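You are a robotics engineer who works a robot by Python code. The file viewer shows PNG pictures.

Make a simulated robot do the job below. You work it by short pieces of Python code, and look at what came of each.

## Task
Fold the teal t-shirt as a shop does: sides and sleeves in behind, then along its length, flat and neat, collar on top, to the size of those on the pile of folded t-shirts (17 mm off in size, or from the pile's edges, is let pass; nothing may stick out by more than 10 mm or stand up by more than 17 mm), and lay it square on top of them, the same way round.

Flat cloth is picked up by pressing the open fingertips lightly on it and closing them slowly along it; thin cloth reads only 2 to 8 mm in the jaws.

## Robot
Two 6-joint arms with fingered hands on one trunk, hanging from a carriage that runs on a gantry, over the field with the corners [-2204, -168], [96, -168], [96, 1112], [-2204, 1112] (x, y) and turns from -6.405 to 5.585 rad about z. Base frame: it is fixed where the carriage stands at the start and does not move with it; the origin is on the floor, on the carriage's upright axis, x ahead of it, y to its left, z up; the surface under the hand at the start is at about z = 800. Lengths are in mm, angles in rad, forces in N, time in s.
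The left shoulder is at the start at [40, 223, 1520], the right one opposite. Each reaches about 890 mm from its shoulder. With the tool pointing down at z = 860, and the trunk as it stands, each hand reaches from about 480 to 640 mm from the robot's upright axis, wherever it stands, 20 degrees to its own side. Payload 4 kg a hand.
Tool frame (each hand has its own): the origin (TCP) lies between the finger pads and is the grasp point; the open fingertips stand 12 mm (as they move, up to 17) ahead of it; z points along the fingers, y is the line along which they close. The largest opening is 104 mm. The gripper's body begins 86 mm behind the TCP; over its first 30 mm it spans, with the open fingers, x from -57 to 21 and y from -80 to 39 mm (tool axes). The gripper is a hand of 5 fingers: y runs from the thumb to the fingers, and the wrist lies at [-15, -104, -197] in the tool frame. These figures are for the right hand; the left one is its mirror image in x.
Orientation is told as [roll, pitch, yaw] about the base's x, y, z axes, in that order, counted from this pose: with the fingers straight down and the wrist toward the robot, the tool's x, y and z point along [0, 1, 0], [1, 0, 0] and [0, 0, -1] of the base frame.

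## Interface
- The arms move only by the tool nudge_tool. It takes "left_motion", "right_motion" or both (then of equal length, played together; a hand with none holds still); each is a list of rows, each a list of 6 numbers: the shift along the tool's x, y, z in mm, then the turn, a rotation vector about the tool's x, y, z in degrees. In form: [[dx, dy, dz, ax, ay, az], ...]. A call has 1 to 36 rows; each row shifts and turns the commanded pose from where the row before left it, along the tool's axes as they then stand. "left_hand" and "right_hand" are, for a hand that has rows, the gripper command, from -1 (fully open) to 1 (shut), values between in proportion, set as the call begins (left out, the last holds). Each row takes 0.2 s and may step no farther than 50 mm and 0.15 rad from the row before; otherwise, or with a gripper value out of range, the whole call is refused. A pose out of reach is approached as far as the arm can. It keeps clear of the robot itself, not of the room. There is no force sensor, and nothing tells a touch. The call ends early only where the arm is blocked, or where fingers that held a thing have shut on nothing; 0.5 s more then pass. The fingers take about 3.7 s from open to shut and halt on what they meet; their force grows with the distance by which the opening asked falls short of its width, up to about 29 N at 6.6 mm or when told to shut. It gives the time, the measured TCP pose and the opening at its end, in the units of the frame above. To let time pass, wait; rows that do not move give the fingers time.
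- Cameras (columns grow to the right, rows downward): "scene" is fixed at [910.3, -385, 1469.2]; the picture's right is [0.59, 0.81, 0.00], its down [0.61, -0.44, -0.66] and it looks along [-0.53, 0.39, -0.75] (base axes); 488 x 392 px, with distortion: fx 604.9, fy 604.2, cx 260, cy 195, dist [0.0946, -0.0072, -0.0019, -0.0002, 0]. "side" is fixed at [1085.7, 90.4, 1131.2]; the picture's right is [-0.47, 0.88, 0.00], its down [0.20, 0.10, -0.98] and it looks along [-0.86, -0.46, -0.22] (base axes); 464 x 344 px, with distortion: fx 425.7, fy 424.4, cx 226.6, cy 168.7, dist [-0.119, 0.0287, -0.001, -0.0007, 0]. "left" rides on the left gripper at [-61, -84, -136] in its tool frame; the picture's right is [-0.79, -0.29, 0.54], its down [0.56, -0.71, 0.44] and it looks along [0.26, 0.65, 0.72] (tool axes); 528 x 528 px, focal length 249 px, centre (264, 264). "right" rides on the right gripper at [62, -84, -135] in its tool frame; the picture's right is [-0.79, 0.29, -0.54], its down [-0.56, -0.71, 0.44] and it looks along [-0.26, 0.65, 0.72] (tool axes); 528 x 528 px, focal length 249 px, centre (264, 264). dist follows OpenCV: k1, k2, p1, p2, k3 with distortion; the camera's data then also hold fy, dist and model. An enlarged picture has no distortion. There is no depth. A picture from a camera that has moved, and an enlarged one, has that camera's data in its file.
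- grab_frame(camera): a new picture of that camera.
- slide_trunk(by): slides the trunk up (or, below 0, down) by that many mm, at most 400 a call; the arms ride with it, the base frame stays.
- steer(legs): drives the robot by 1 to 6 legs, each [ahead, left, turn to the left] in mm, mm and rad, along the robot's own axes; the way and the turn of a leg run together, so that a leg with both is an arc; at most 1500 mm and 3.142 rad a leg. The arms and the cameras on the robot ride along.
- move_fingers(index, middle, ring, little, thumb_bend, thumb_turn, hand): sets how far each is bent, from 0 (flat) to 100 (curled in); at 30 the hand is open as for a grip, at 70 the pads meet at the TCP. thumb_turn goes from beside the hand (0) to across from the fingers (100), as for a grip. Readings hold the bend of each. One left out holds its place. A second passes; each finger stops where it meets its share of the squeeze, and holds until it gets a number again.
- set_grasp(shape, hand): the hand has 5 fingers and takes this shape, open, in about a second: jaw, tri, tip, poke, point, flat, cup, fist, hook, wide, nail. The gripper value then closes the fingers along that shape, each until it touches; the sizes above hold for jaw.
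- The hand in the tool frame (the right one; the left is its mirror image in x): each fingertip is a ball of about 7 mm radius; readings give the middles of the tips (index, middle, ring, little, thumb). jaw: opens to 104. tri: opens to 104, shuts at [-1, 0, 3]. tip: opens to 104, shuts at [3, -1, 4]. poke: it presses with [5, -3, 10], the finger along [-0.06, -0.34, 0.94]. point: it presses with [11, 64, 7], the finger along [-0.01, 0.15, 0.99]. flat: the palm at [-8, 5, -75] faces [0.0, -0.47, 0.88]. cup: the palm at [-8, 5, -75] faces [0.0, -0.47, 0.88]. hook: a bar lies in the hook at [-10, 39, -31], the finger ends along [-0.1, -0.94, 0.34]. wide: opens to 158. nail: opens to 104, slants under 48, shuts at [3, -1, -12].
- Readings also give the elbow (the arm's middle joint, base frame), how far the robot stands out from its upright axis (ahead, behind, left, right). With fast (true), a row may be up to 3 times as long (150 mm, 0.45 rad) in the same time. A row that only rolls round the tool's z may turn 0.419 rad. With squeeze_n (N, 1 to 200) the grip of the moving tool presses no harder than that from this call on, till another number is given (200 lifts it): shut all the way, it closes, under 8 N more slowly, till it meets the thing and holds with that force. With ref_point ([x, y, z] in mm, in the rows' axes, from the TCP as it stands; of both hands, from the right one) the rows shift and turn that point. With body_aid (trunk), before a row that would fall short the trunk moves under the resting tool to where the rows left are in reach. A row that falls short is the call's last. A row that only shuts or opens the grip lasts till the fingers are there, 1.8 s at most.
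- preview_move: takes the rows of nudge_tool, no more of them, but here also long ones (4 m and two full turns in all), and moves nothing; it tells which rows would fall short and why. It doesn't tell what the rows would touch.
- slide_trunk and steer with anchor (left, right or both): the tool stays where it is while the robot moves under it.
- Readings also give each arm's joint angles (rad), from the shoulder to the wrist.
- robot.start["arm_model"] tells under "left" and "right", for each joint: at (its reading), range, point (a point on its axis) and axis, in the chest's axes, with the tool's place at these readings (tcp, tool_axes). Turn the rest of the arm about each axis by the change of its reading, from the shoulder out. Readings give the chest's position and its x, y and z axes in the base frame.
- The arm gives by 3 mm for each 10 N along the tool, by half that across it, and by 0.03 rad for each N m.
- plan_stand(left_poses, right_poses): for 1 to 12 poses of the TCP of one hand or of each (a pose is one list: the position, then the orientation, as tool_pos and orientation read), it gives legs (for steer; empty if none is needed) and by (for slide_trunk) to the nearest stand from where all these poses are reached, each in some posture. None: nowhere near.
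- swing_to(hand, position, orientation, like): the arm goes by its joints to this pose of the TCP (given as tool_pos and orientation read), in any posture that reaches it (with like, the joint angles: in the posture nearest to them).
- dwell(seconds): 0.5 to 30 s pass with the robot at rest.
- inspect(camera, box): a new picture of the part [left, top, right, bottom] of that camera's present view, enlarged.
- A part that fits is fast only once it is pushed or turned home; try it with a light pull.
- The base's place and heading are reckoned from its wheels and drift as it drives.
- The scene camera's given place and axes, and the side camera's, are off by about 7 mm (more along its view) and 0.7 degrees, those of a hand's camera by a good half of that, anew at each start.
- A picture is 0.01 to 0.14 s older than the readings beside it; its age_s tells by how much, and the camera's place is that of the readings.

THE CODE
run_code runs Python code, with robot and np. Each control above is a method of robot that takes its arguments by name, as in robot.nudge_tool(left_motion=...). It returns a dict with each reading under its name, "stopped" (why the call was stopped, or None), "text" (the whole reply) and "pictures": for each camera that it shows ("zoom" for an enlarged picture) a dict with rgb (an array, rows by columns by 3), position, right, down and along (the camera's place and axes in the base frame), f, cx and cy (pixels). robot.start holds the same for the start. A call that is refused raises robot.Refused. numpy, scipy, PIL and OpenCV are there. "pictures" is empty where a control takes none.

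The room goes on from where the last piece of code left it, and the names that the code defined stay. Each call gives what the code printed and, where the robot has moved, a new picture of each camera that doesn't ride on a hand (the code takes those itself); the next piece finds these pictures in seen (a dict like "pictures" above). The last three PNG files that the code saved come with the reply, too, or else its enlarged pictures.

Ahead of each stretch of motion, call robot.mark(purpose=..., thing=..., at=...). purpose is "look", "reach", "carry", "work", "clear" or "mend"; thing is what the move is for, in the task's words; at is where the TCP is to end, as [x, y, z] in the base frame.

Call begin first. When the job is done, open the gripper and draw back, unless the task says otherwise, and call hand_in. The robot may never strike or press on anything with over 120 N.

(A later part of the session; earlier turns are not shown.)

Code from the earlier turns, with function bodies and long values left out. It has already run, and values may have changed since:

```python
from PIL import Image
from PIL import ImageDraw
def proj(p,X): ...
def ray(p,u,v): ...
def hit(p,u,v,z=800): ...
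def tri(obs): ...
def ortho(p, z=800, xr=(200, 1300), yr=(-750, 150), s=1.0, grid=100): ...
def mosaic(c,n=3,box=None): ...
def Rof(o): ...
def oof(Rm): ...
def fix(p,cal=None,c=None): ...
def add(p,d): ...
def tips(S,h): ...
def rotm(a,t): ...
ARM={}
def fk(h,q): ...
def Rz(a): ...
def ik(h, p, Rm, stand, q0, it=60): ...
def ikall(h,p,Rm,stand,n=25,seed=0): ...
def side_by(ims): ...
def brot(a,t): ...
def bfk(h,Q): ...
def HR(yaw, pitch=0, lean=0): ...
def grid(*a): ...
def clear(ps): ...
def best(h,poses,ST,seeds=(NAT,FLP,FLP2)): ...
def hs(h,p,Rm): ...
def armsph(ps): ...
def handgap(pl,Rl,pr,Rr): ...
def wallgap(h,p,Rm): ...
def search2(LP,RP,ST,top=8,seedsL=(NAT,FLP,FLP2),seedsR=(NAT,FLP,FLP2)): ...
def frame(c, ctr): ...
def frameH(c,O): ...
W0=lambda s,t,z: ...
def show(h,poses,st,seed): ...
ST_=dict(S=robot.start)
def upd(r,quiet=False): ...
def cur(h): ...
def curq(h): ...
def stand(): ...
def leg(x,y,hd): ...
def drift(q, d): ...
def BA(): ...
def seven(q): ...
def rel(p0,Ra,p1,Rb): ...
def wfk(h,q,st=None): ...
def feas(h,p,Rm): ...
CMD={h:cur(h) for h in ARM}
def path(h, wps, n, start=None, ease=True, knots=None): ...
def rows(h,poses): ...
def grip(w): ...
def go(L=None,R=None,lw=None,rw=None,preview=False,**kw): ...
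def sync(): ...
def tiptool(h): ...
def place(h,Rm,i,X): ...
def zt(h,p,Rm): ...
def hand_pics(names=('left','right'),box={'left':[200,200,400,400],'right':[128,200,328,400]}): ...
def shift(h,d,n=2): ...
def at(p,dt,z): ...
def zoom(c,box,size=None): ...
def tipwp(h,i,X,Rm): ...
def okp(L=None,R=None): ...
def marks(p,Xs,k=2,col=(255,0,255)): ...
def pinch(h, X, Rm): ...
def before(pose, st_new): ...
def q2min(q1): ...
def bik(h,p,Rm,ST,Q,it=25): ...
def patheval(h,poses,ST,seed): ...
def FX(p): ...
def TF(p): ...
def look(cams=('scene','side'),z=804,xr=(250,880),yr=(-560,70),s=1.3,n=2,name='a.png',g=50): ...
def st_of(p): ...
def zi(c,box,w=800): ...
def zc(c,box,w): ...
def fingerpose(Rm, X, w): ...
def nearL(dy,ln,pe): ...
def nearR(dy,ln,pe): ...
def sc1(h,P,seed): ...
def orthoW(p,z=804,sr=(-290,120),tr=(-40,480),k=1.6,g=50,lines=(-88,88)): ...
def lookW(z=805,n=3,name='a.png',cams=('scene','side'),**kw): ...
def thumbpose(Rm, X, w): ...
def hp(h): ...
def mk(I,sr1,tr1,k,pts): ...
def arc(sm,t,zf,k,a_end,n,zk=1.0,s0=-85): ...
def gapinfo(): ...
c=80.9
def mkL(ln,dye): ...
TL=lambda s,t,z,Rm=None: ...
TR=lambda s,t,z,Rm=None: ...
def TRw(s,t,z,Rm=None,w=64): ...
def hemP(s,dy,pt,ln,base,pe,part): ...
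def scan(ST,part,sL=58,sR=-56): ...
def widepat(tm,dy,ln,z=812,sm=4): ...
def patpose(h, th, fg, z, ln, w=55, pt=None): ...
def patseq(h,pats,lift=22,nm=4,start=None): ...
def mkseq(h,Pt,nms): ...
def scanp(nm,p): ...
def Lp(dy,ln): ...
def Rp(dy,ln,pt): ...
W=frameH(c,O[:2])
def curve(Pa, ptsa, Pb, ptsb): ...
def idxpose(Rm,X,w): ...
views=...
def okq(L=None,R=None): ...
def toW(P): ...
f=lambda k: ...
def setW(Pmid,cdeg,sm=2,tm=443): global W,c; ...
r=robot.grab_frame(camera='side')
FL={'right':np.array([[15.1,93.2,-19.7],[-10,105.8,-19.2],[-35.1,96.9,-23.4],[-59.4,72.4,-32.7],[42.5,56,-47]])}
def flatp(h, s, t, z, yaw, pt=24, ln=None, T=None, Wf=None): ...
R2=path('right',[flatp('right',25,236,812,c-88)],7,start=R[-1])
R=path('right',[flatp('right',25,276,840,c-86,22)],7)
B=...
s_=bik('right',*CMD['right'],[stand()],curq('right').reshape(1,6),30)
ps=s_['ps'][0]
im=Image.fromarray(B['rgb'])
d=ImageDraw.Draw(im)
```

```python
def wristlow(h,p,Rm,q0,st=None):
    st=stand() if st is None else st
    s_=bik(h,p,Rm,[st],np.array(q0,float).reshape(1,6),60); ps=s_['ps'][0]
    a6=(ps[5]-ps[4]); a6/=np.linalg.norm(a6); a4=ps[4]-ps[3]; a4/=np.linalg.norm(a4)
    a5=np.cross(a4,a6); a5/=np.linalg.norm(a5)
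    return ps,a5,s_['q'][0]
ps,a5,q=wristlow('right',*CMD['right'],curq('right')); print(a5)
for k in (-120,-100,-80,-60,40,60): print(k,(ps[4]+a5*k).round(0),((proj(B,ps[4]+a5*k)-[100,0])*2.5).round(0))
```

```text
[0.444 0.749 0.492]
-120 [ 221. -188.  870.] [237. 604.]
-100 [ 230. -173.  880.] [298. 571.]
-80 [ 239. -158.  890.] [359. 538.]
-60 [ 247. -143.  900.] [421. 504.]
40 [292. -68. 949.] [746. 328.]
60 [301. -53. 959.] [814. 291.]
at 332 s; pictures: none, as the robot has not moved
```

```python
def lowpts(h,p,Rm,q0,st=None):
    st=stand() if st is None else np.asarray(st,float)
    s_=bik(h,p,Rm,[st],np.array(q0,float).reshape(1,6),60); ps=s_['ps'][0]
    _,_,_,ax=bfk(h,s_['q']); a5=Rz(st[2])@ax[0,4]
    return ps,a5,s_['q'][0],s_['err'][0]
ps,a5,q,e=lowpts('right',*CMD['right'],curq('right')); print(a5)
for k in (-100,-80,-60,30,40,60,80): print(k,(ps[4]+a5*k).round(0),((proj(B,ps[4]+a5*k)-[100,0])*2.5).round(0))
def houselow(h,p,Rm,q0,st=None):
    ps,a5,q,e=lowpts(h,p,Rm,q0,st); out=[]
    for k in (-90,90):
        C=ps[4]+a5*k; out.append((C[:2].round(0).tolist(),round(C[2]-42*np.sqrt(1-a5[2]**2))))
    return out,q.round(2),ps[2:4,2].round(0)
for pt in (16,19,22,24):
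    for t in (276,236): print(pt,t,houselow('right',*flatp('right',25,t,812,c-86,pt),curq('right')))
for pt in (5,18,24):
    print(pt,houselow('left',*flatp('left',55,320,812,c-180,pt),curq('left')))
```

```text
[0.526 0.45  0.722]
-100 [ 221. -143.  857.] [402. 575.]
-80 [ 232. -134.  872.] [442. 542.]
-60 [ 242. -125.  886.] [483. 508.]
30 [290. -84. 951.] [683. 342.]
40 [295. -80. 958.] [707. 322.]
60 [306. -71. 973.] [756. 282.]
80 [316. -62. 987.] [807. 240.]
16 276 ([([232.0, -146.0], 837), ([337.0, -55.0], 952)], array([ 0.17, -0.15,  1.39, -2.6 ,  0.88,  2.27]), array([920., 889.]))
16 236 ([([220.0, -182.0], 837), ([325.0, -94.0], 953)], array([ 0.23, -0.07,  1.32, -2.51,  0.88,  2.25]), array([923., 891.]))
19 276 ([([228.0, -139.0], 821), ([329.0, -59.0], 947)], array([ 0.16, -0.14,  1.36, -2.51,  0.81,  2.19]), array([918., 883.]))
19 236 ([([216.0, -176.0], 821), ([318.0, -99.0], 948)], array([ 0.22, -0.07,  1.28, -2.42,  0.81,  2.17]), array([921., 884.]))
22 276 ([([226.0, -131.0], 806), ([322.0, -65.0], 943)], array([ 0.14, -0.14,  1.31, -2.41,  0.74,  2.1 ]), array([917., 877.]))
22 236 ([([214.0, -167.0], 805), ([310.0, -105.0], 944)], array([ 0.21, -0.07,  1.24, -2.32,  0.75,  2.07]), array([920., 878.]))
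24 276 ([([225.0, -125.0], 795), ([317.0, -70.0], 940)], array([ 0.14, -0.15,  1.28, -2.34,  0.7 ,  2.02]), array([917., 873.]))
24 236 ([([213.0, -161.0], 795), ([306.0, -110.0], 941)], array([ 0.2 , -0.07,  1.21, -2.25,  0.71,  1.99]), array([920., 874.]))
5 ([([717.0, 135.0], 885), ([586.0, 64.0], 986)], array([ 0.4 ,  0.06,  1.46,  0.69, -1.47, -0.93]), array([946., 945.]))
18 ([([713.0, 159.0], 824), ([608.0, 98.0], 956)], array([ 0.35,  0.14,  1.4 ,  0.98, -1.27, -1.07]), array([940., 928.]))
24 ([([706.0, 165.0], 795), ([620.0, 109.0], 942)], array([ 0.34,  0.17,  1.34,  1.13, -1.2 , -1.17]), array([940., 921.]))
at 332 s; pictures: none, as the robot has not moved
```

```python
FL['left']=tiptool('left').copy()
def lev(h,pt,T=None):
    T=FL[h] if T is None else T
    ls=np.arange(-12,12.1,0.5); return ls[np.argmin([np.ptp((T[:4]@HR(0,pt,l).T)[:,2]) for l in ls])]
def flatp(h,s,t,z,yaw,pt=15,ln=None,T=None,Wf=None):
    T=FL[h] if T is None else T
    if ln is None: ln=lev(h,pt,T)
    Rm=HR(yaw,pt,ln); Q=T@Rm.T; P=(Wf or W)(s,t,0)-Q[1]; P[2]=z-Q[:4,2].min()
    return P,Rm
print(lev('right',15),lev('left',24),lev('left',8))
R=path('right',[flatp('right',22,278,824,c-86,15),flatp('right',22,278,812,c-86,15)],6,knots=[0,.55,1])
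R2=path('right',[flatp('right',22,236,812,c-86,15)],8,start=R[-1])
print([houselow('right',*p,curq('right'))[0][0] for p in R[::2]])
if okp(R=R+R2):
    robot.mark(purpose='work',thing='fold edge of the teal t-shirt, pressed and drawn back from the table edge',at=list(map(float,R2[-1][0])))
    go(R=R+[R[-1]]+R2)
    print(toW(tips(ST_['S'],'right')).round(1).tolist())
    views(hand='left')
```

```text
5.5 -2.5 -7.5
[([226.0, -142.0], 840), ([230.0, -152.0], 850), ([231.0, -153.0], 843)]
t 335.4 stopped None base [88.9, 304.5, -0.874] chest [91.0, 304.5, 1250.0] hd -50.12
  left [610.4, -16.4, 905.5] [-12.   -8.  -91.1] w 0.0 q [ 0.48  0.14  1.69  0.76 -1.6  -0.44]
  right [425.3, -148.2, 769.9] [  5.2 -15.6 -13. ] w 96.0 q [ 0.24 -0.05  1.31 -2.46  0.92  2.26]
   right meas-cmd [0.6 0.3 2.2] [-0.4 -0.5  0. ] tips [[511.9, -154.5, 820.5], [518.0, -181.1, 816.3], [502.7, -203.7, 816.5], [473.8, -123.3, 834.4]]
[[9.0, 260.8, 820.5], [22.7, 237.2, 816.3], [14.7, 211.1, 816.5], [-7.5, 183.6, 820.2], [-36.6, 279.4, 834.4]]
at 336 s; pictures: scene, side, a.png, b.png, c.png
```

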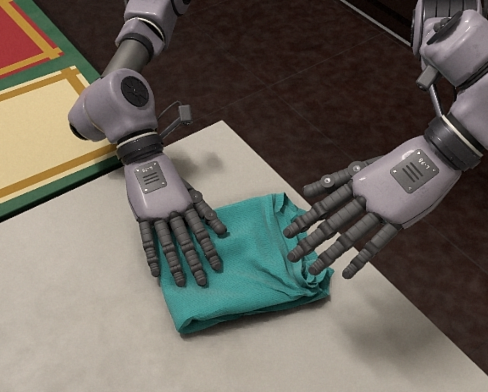

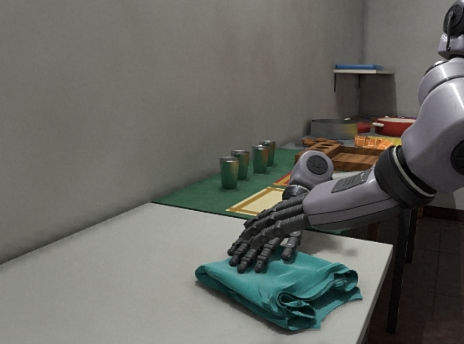

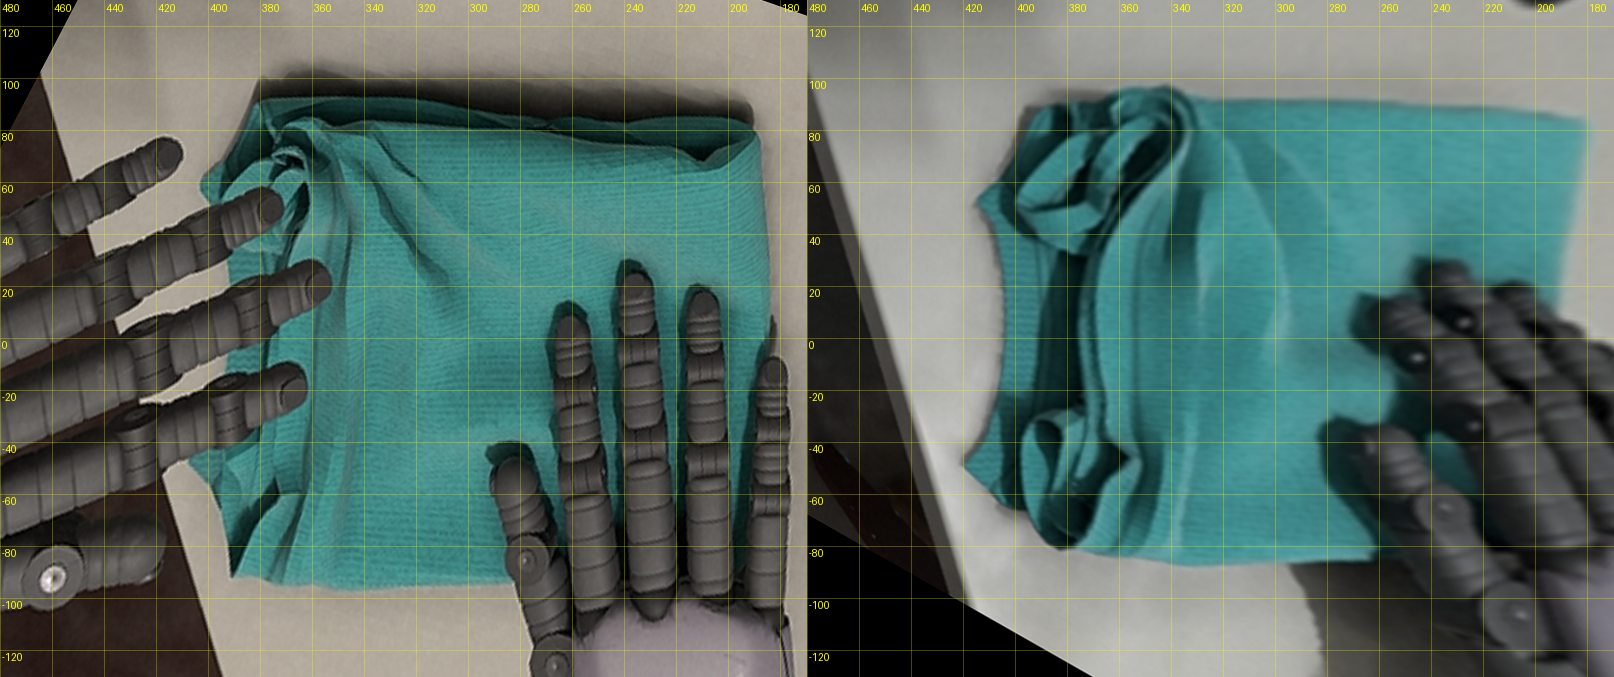

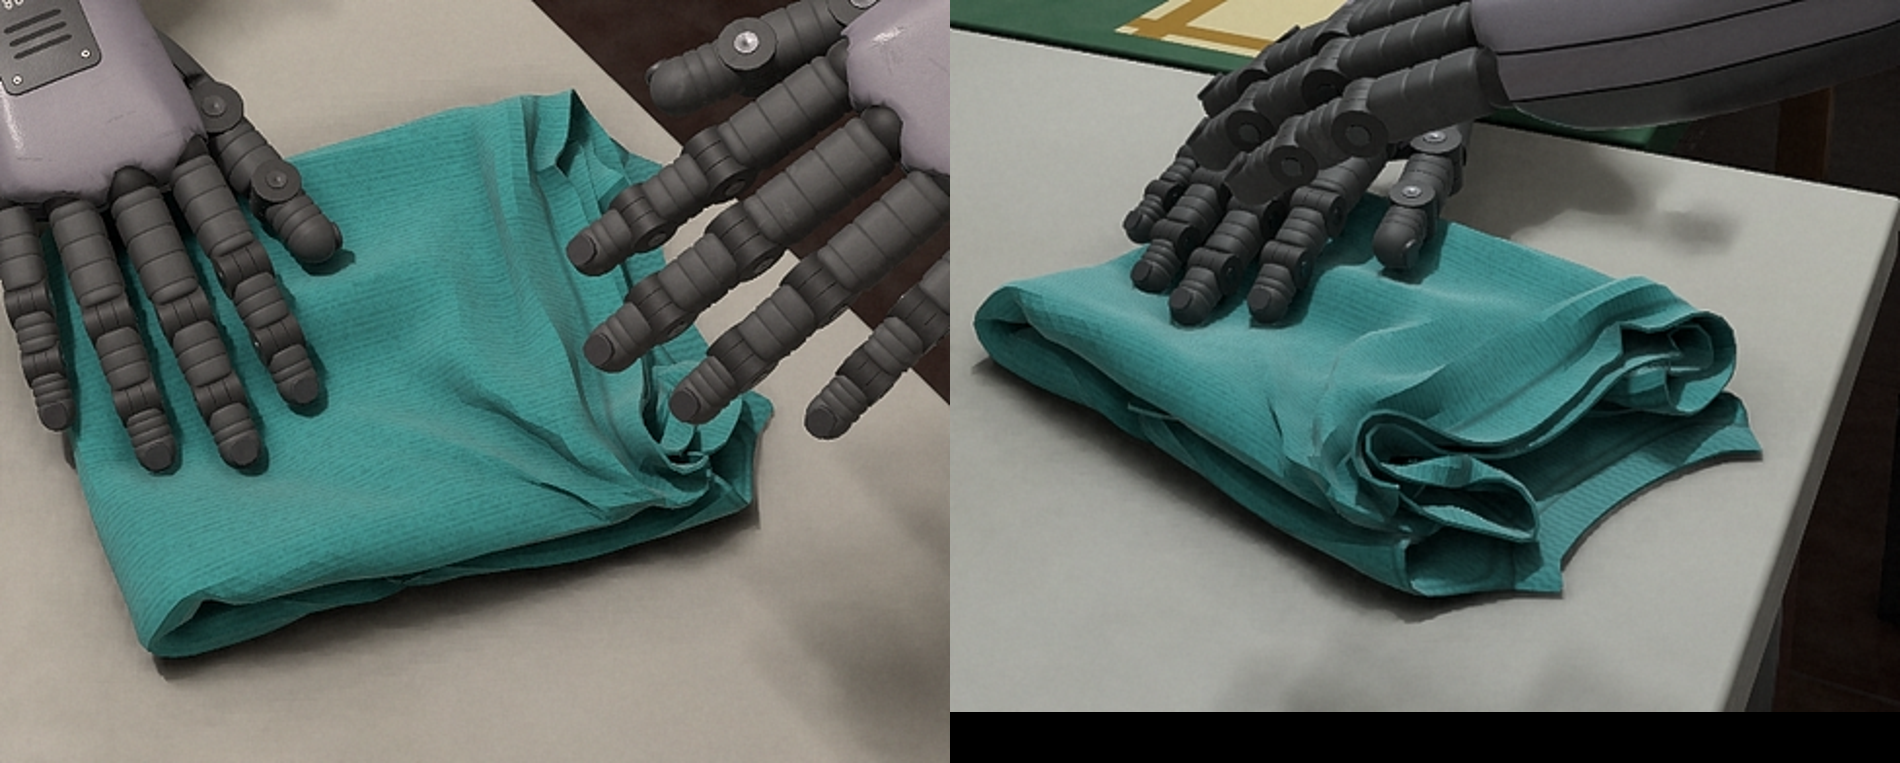

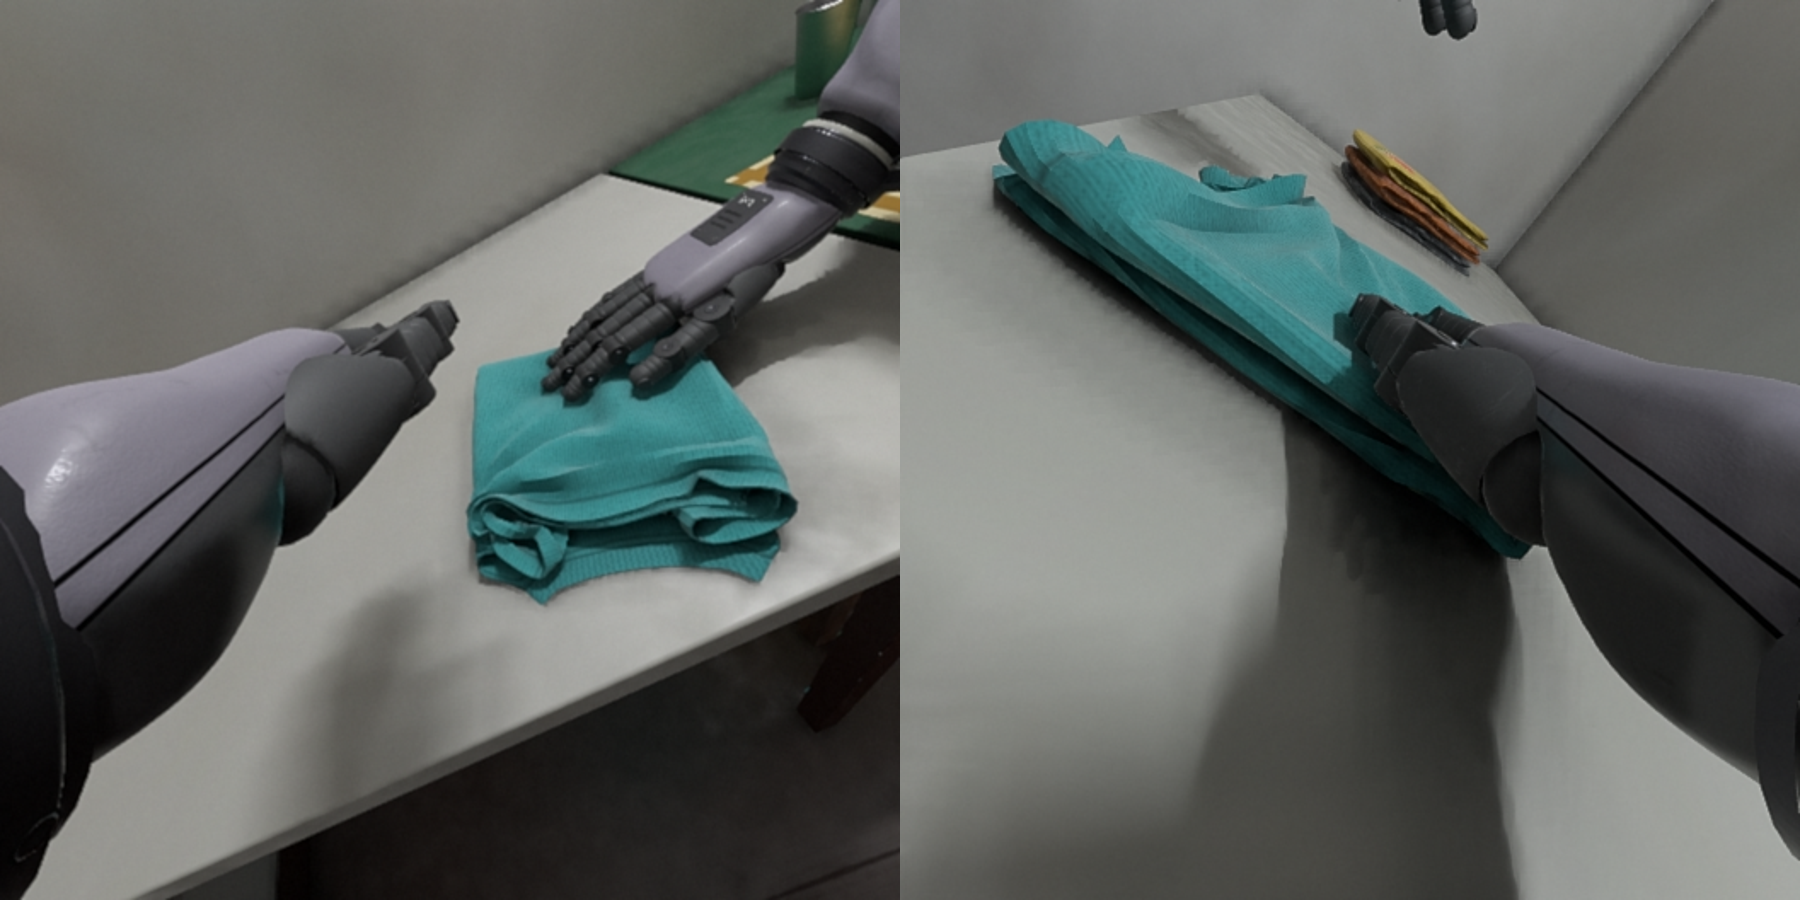

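```python
setW(W(5.5,405.5,0),70.6)
y0=c-180
A1=path('left',[flatp('left',56,338,870,y0+6,9),flatp('left',56,332,840,y0,10)],8)
A2=path('left',[flatp('left',56,338,821,y0,10),flatp('left',57,362,819,y0,11),flatp('left',58,388,819,y0,15),flatp('left',58,396,813,y0,22)],14,start=A1[-1],knots=[0,.22,.48,.75,1])
L=A1+A2+[A2[-1]]*10
print([houselow('left',*p,curq('left'))[0][0] for p in (A1[-1],A2[3],A2[-1])])
for p in (A2[2],A2[-1]): print(toW(p[0]+FL['left']@p[1].T).round(0).tolist())
if okp(L):
    robot.mark(purpose='work',thing='far hem corner of the teal t-shirt, smoothed flat',at=list(map(float,L[-1][0])))
    go(L)
    print(toW(tips(ST_['S'],'left')).round(1).tolist())
    views(hand='left')
```

```text
[([730.0, 108.0], 887), ([730.0, 117.0], 866), ([733.0, 193.0], 801)]
[[32.0, 347.0, 829.0], [56.0, 336.0, 823.0], [82.0, 345.0, 824.0], [107.0, 369.0, 829.0], [10.0, 392.0, 848.0]]
[[33.0, 408.0, 815.0], [58.0, 396.0, 813.0], [83.0, 406.0, 813.0], [108.0, 430.0, 815.0], [10.0, 454.0, 823.0]]
t 342.5 stopped None base [88.9, 304.5, -0.874] chest [91.1, 304.2, 1250.0] hd -50.12
  left [608.6, 11.0, 758.2] [  -3.2  -22.  -109.4] w 0.0 q [ 0.34  0.25  1.34  1.19 -1.27 -1.18]
  right [425.4, -149.3, 769.9] [  5.2 -15.7 -13.1] w 96.0 q [ 0.24 -0.05  1.31 -2.46  0.92  2.26]
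   left meas-cmd [ 0.3 -1.   1.6] [-0.1 -0.3  0.1] tips [[569.2, -60.0, 816.9], [588.5, -79.1, 814.7], [615.7, -78.2, 814.9], [562.8, -8.3, 824.6]]
[[33.9, 406.8, 816.9], [58.5, 395.1, 814.7], [83.9, 405.0, 814.9], [108.9, 429.5, 816.9], [10.8, 453.5, 824.6]]
at 343 s; pictures: scene, side, a.png, b.png, c.png
```

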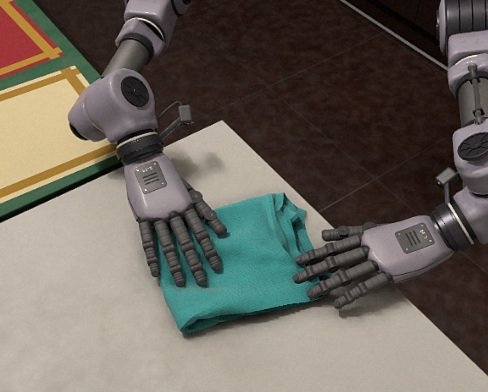

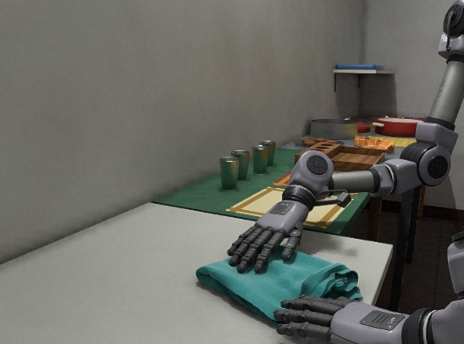

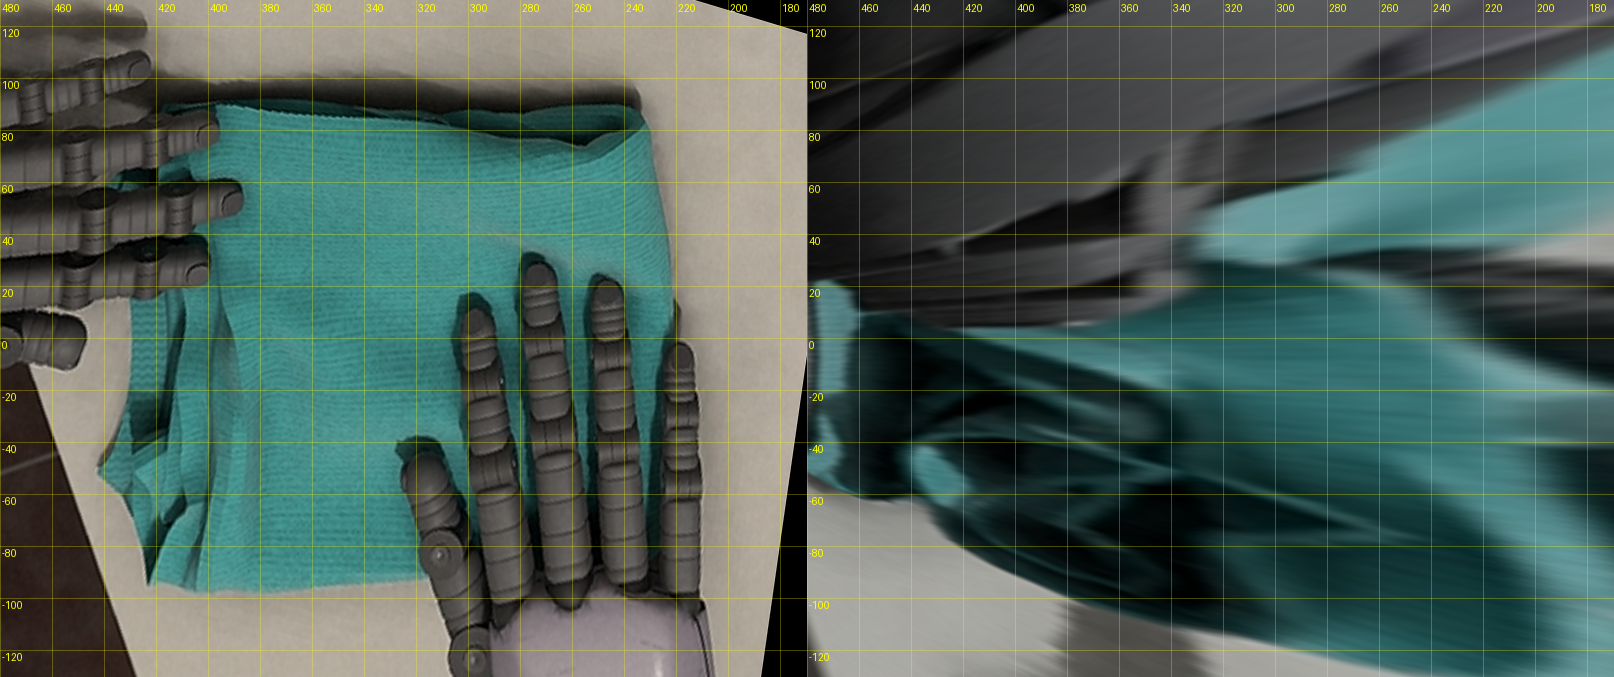

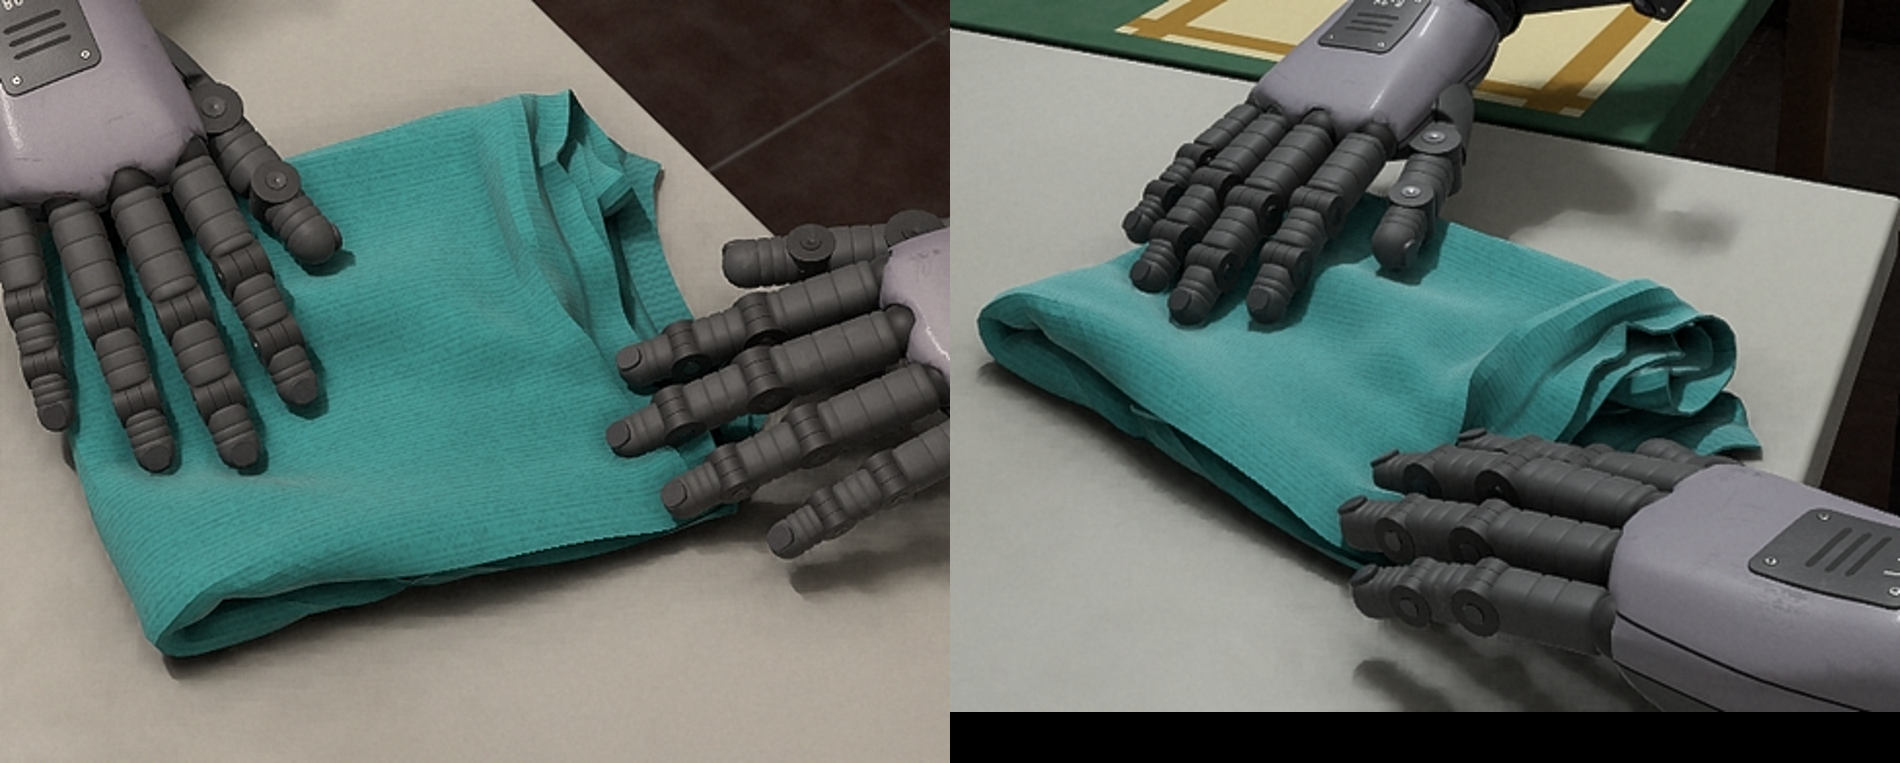

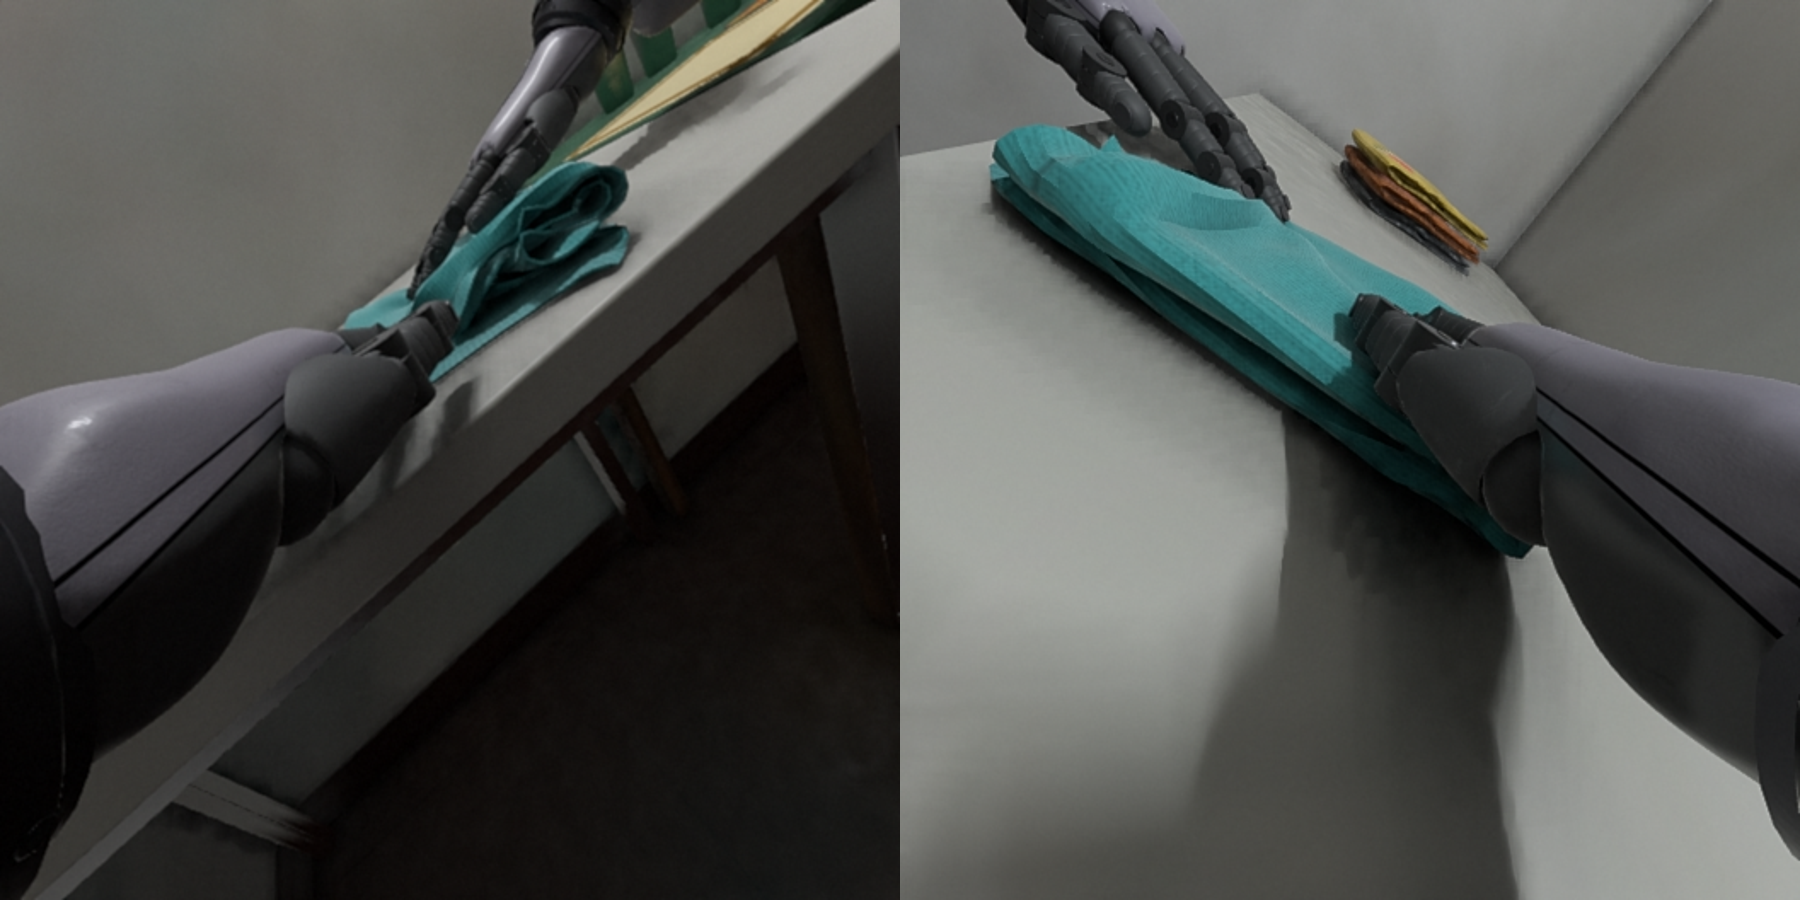

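```python
A1=path('left',[flatp('left',56,396,838,y0,19),flatp('left',10,375,856,y0,13),flatp('left',-44,356,846,y0,10)],10)
A2=path('left',[flatp('left',-50,358,822,y0,10),flatp('left',-50,376,819,y0,13),flatp('left',-50,390,818,y0,17),flatp('left',-50,393,812.5,y0,22)],12,start=A1[-1],knots=[0,.28,.55,.78,1])
L=A1+A2+[A2[-1]]*12
print([houselow('left',*p,curq('left'))[0][0] for p in (A1[-1],A2[3],A2[-1])])
for p in (A2[3],A2[-1]): print(toW(p[0]+FL['left']@p[1].T).round(0).tolist())
if okp(L):
    robot.mark(purpose='work',thing='near hem corner of the teal t-shirt, smoothed flat',at=list(map(float,L[-1][0])))
    go(L)
    print(toW(tips(ST_['S'],'left')).round(1).tolist())
    views(hand='right')
```

```text
[([651.0, 156.0], 895), ([643.0, 164.0], 868), ([640.0, 219.0], 803)]
[[-74.0, 370.0, 828.0], [-50.0, 359.0, 822.0], [-25.0, 368.0, 822.0], [1.0, 391.0, 827.0], [-96.0, 414.0, 846.0]]
[[-75.0, 405.0, 815.0], [-50.0, 393.0, 812.0], [-25.0, 403.0, 813.0], [0.0, 427.0, 814.0], [-98.0, 451.0, 823.0]]
t 349.6 stopped None base [88.9, 304.5, -0.874] chest [91.1, 304.1, 1250.0] hd -50.12
  left [505.1, 44.2, 757.7] [  -3.3  -22.1 -109.5] w 96.0 q [ 0.03  0.16  1.76  1.06 -1.26 -1.04]
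  right [425.4, -149.3, 769.8] [  5.2 -15.7 -13.1] w 96.0 q [ 0.24 -0.05  1.31 -2.46  0.92  2.26]
   left meas-cmd [-0.4 -0.9  1.6] [-0.2 -0.1 -0. ] tips [[465.7, -25.7, 818.2], [485.6, -44.9, 815.4], [512.1, -45.0, 814.5], [459.4, 25.1, 824.2]]
[[-75.0, 404.8, 818.2], [-49.9, 393.2, 815.4], [-24.9, 402.0, 814.5], [0.2, 426.4, 816.4], [-97.8, 450.6, 824.2]]
at 350 s; pictures: scene, side, a.png, b.png, c.png
```

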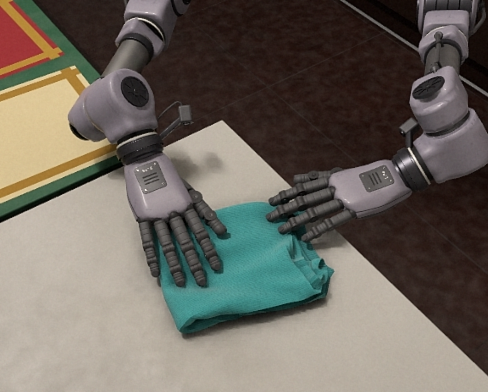

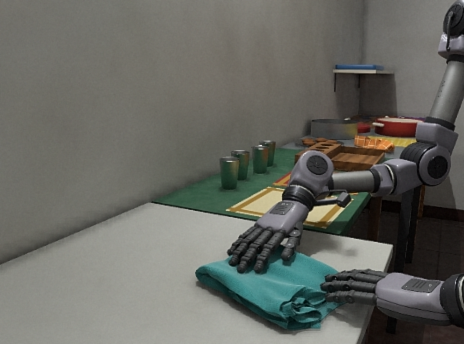

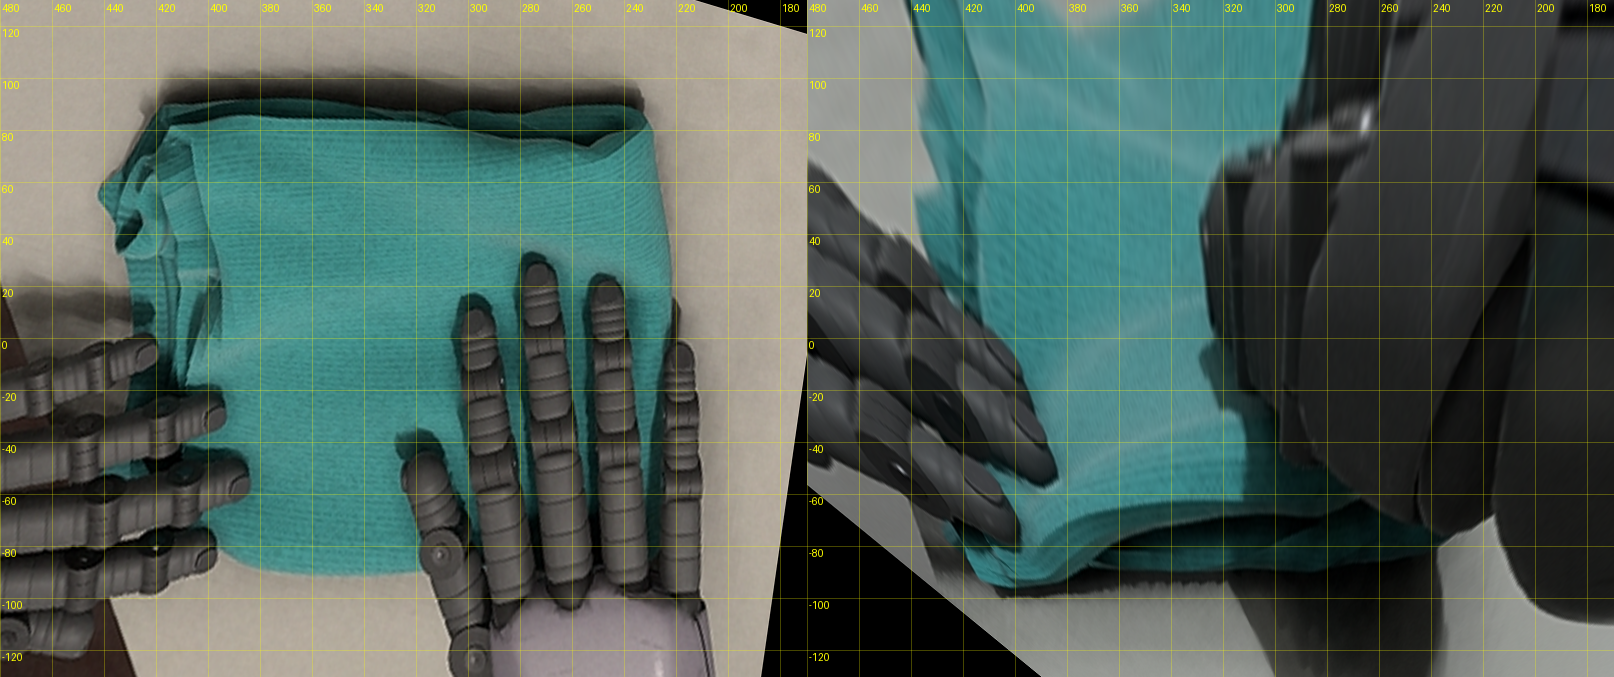

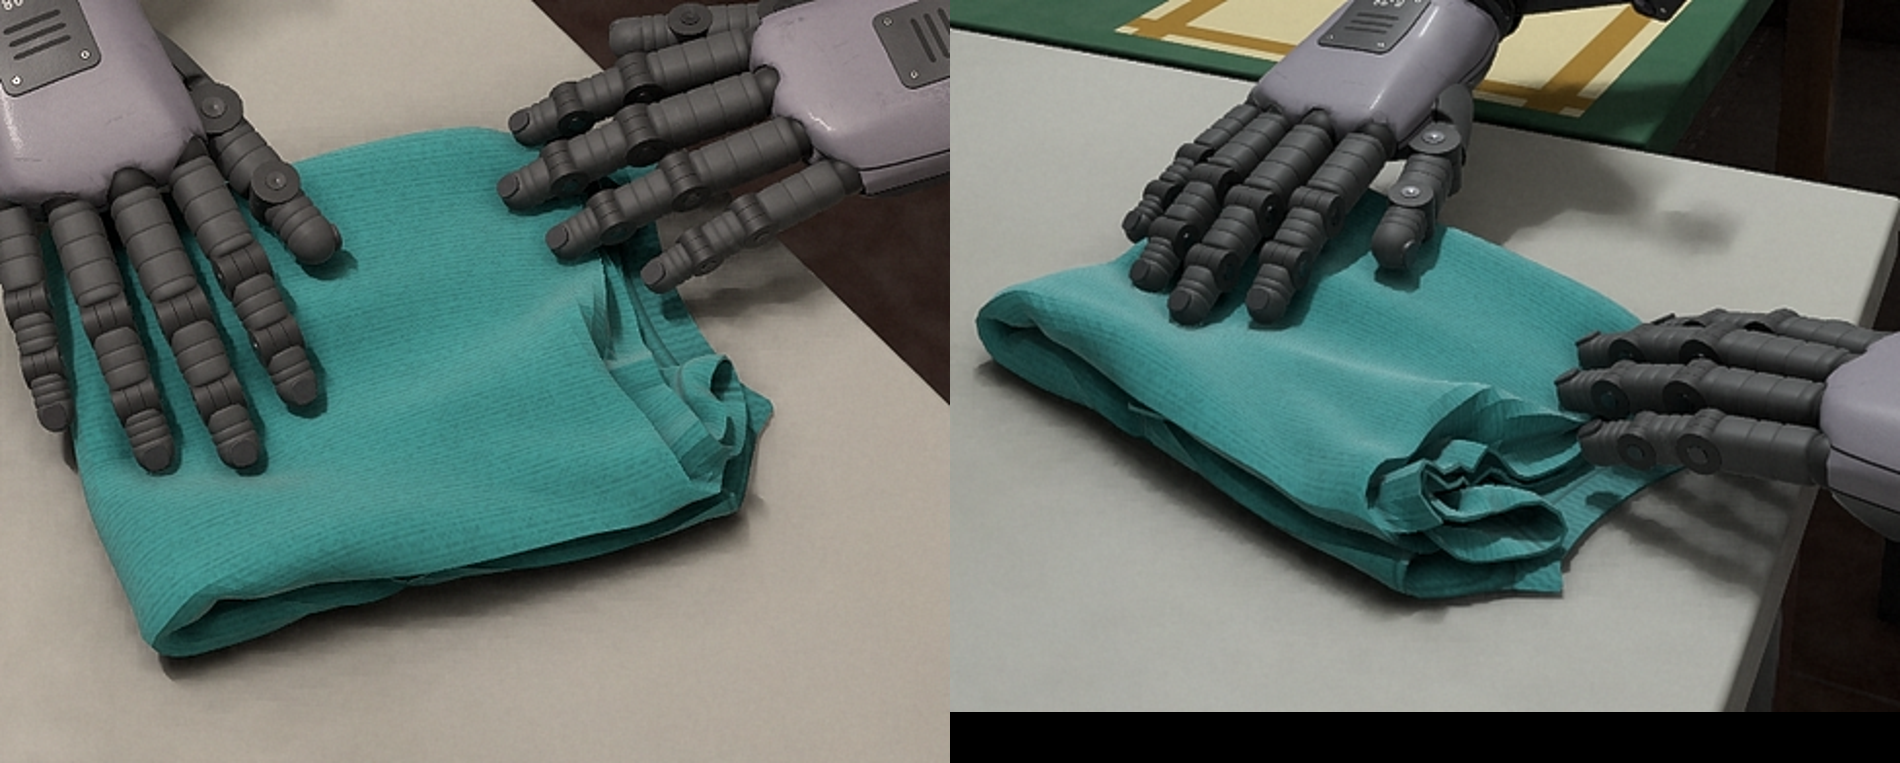

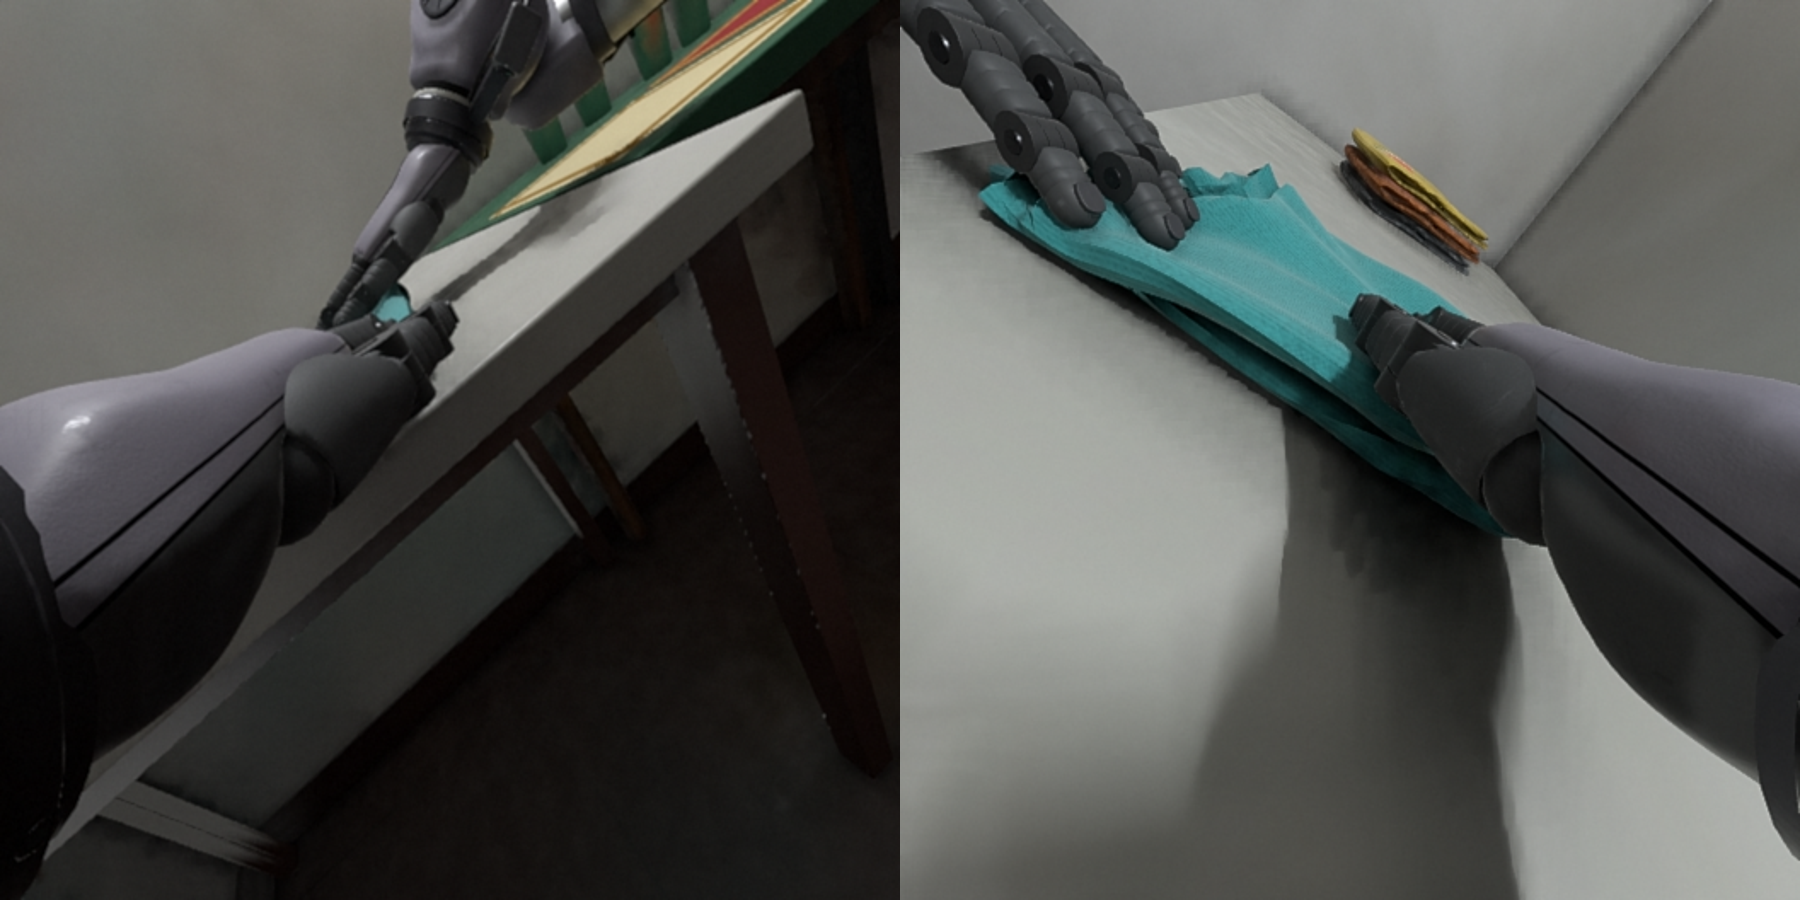

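```python
A=zc('scene',[275,225,350,300],1000); B=zc('side',[265,275,350,340],1000)
side_by([Image.fromarray(A['rgb']),Image.fromarray(B['rgb'])]).save('a.png')
C_=zc('right',[30,70,280,200],1500); Image.fromarray(C_['rgb']).save('b.png')
```

```text
at 350 s; pictures: a.png, b.png
```

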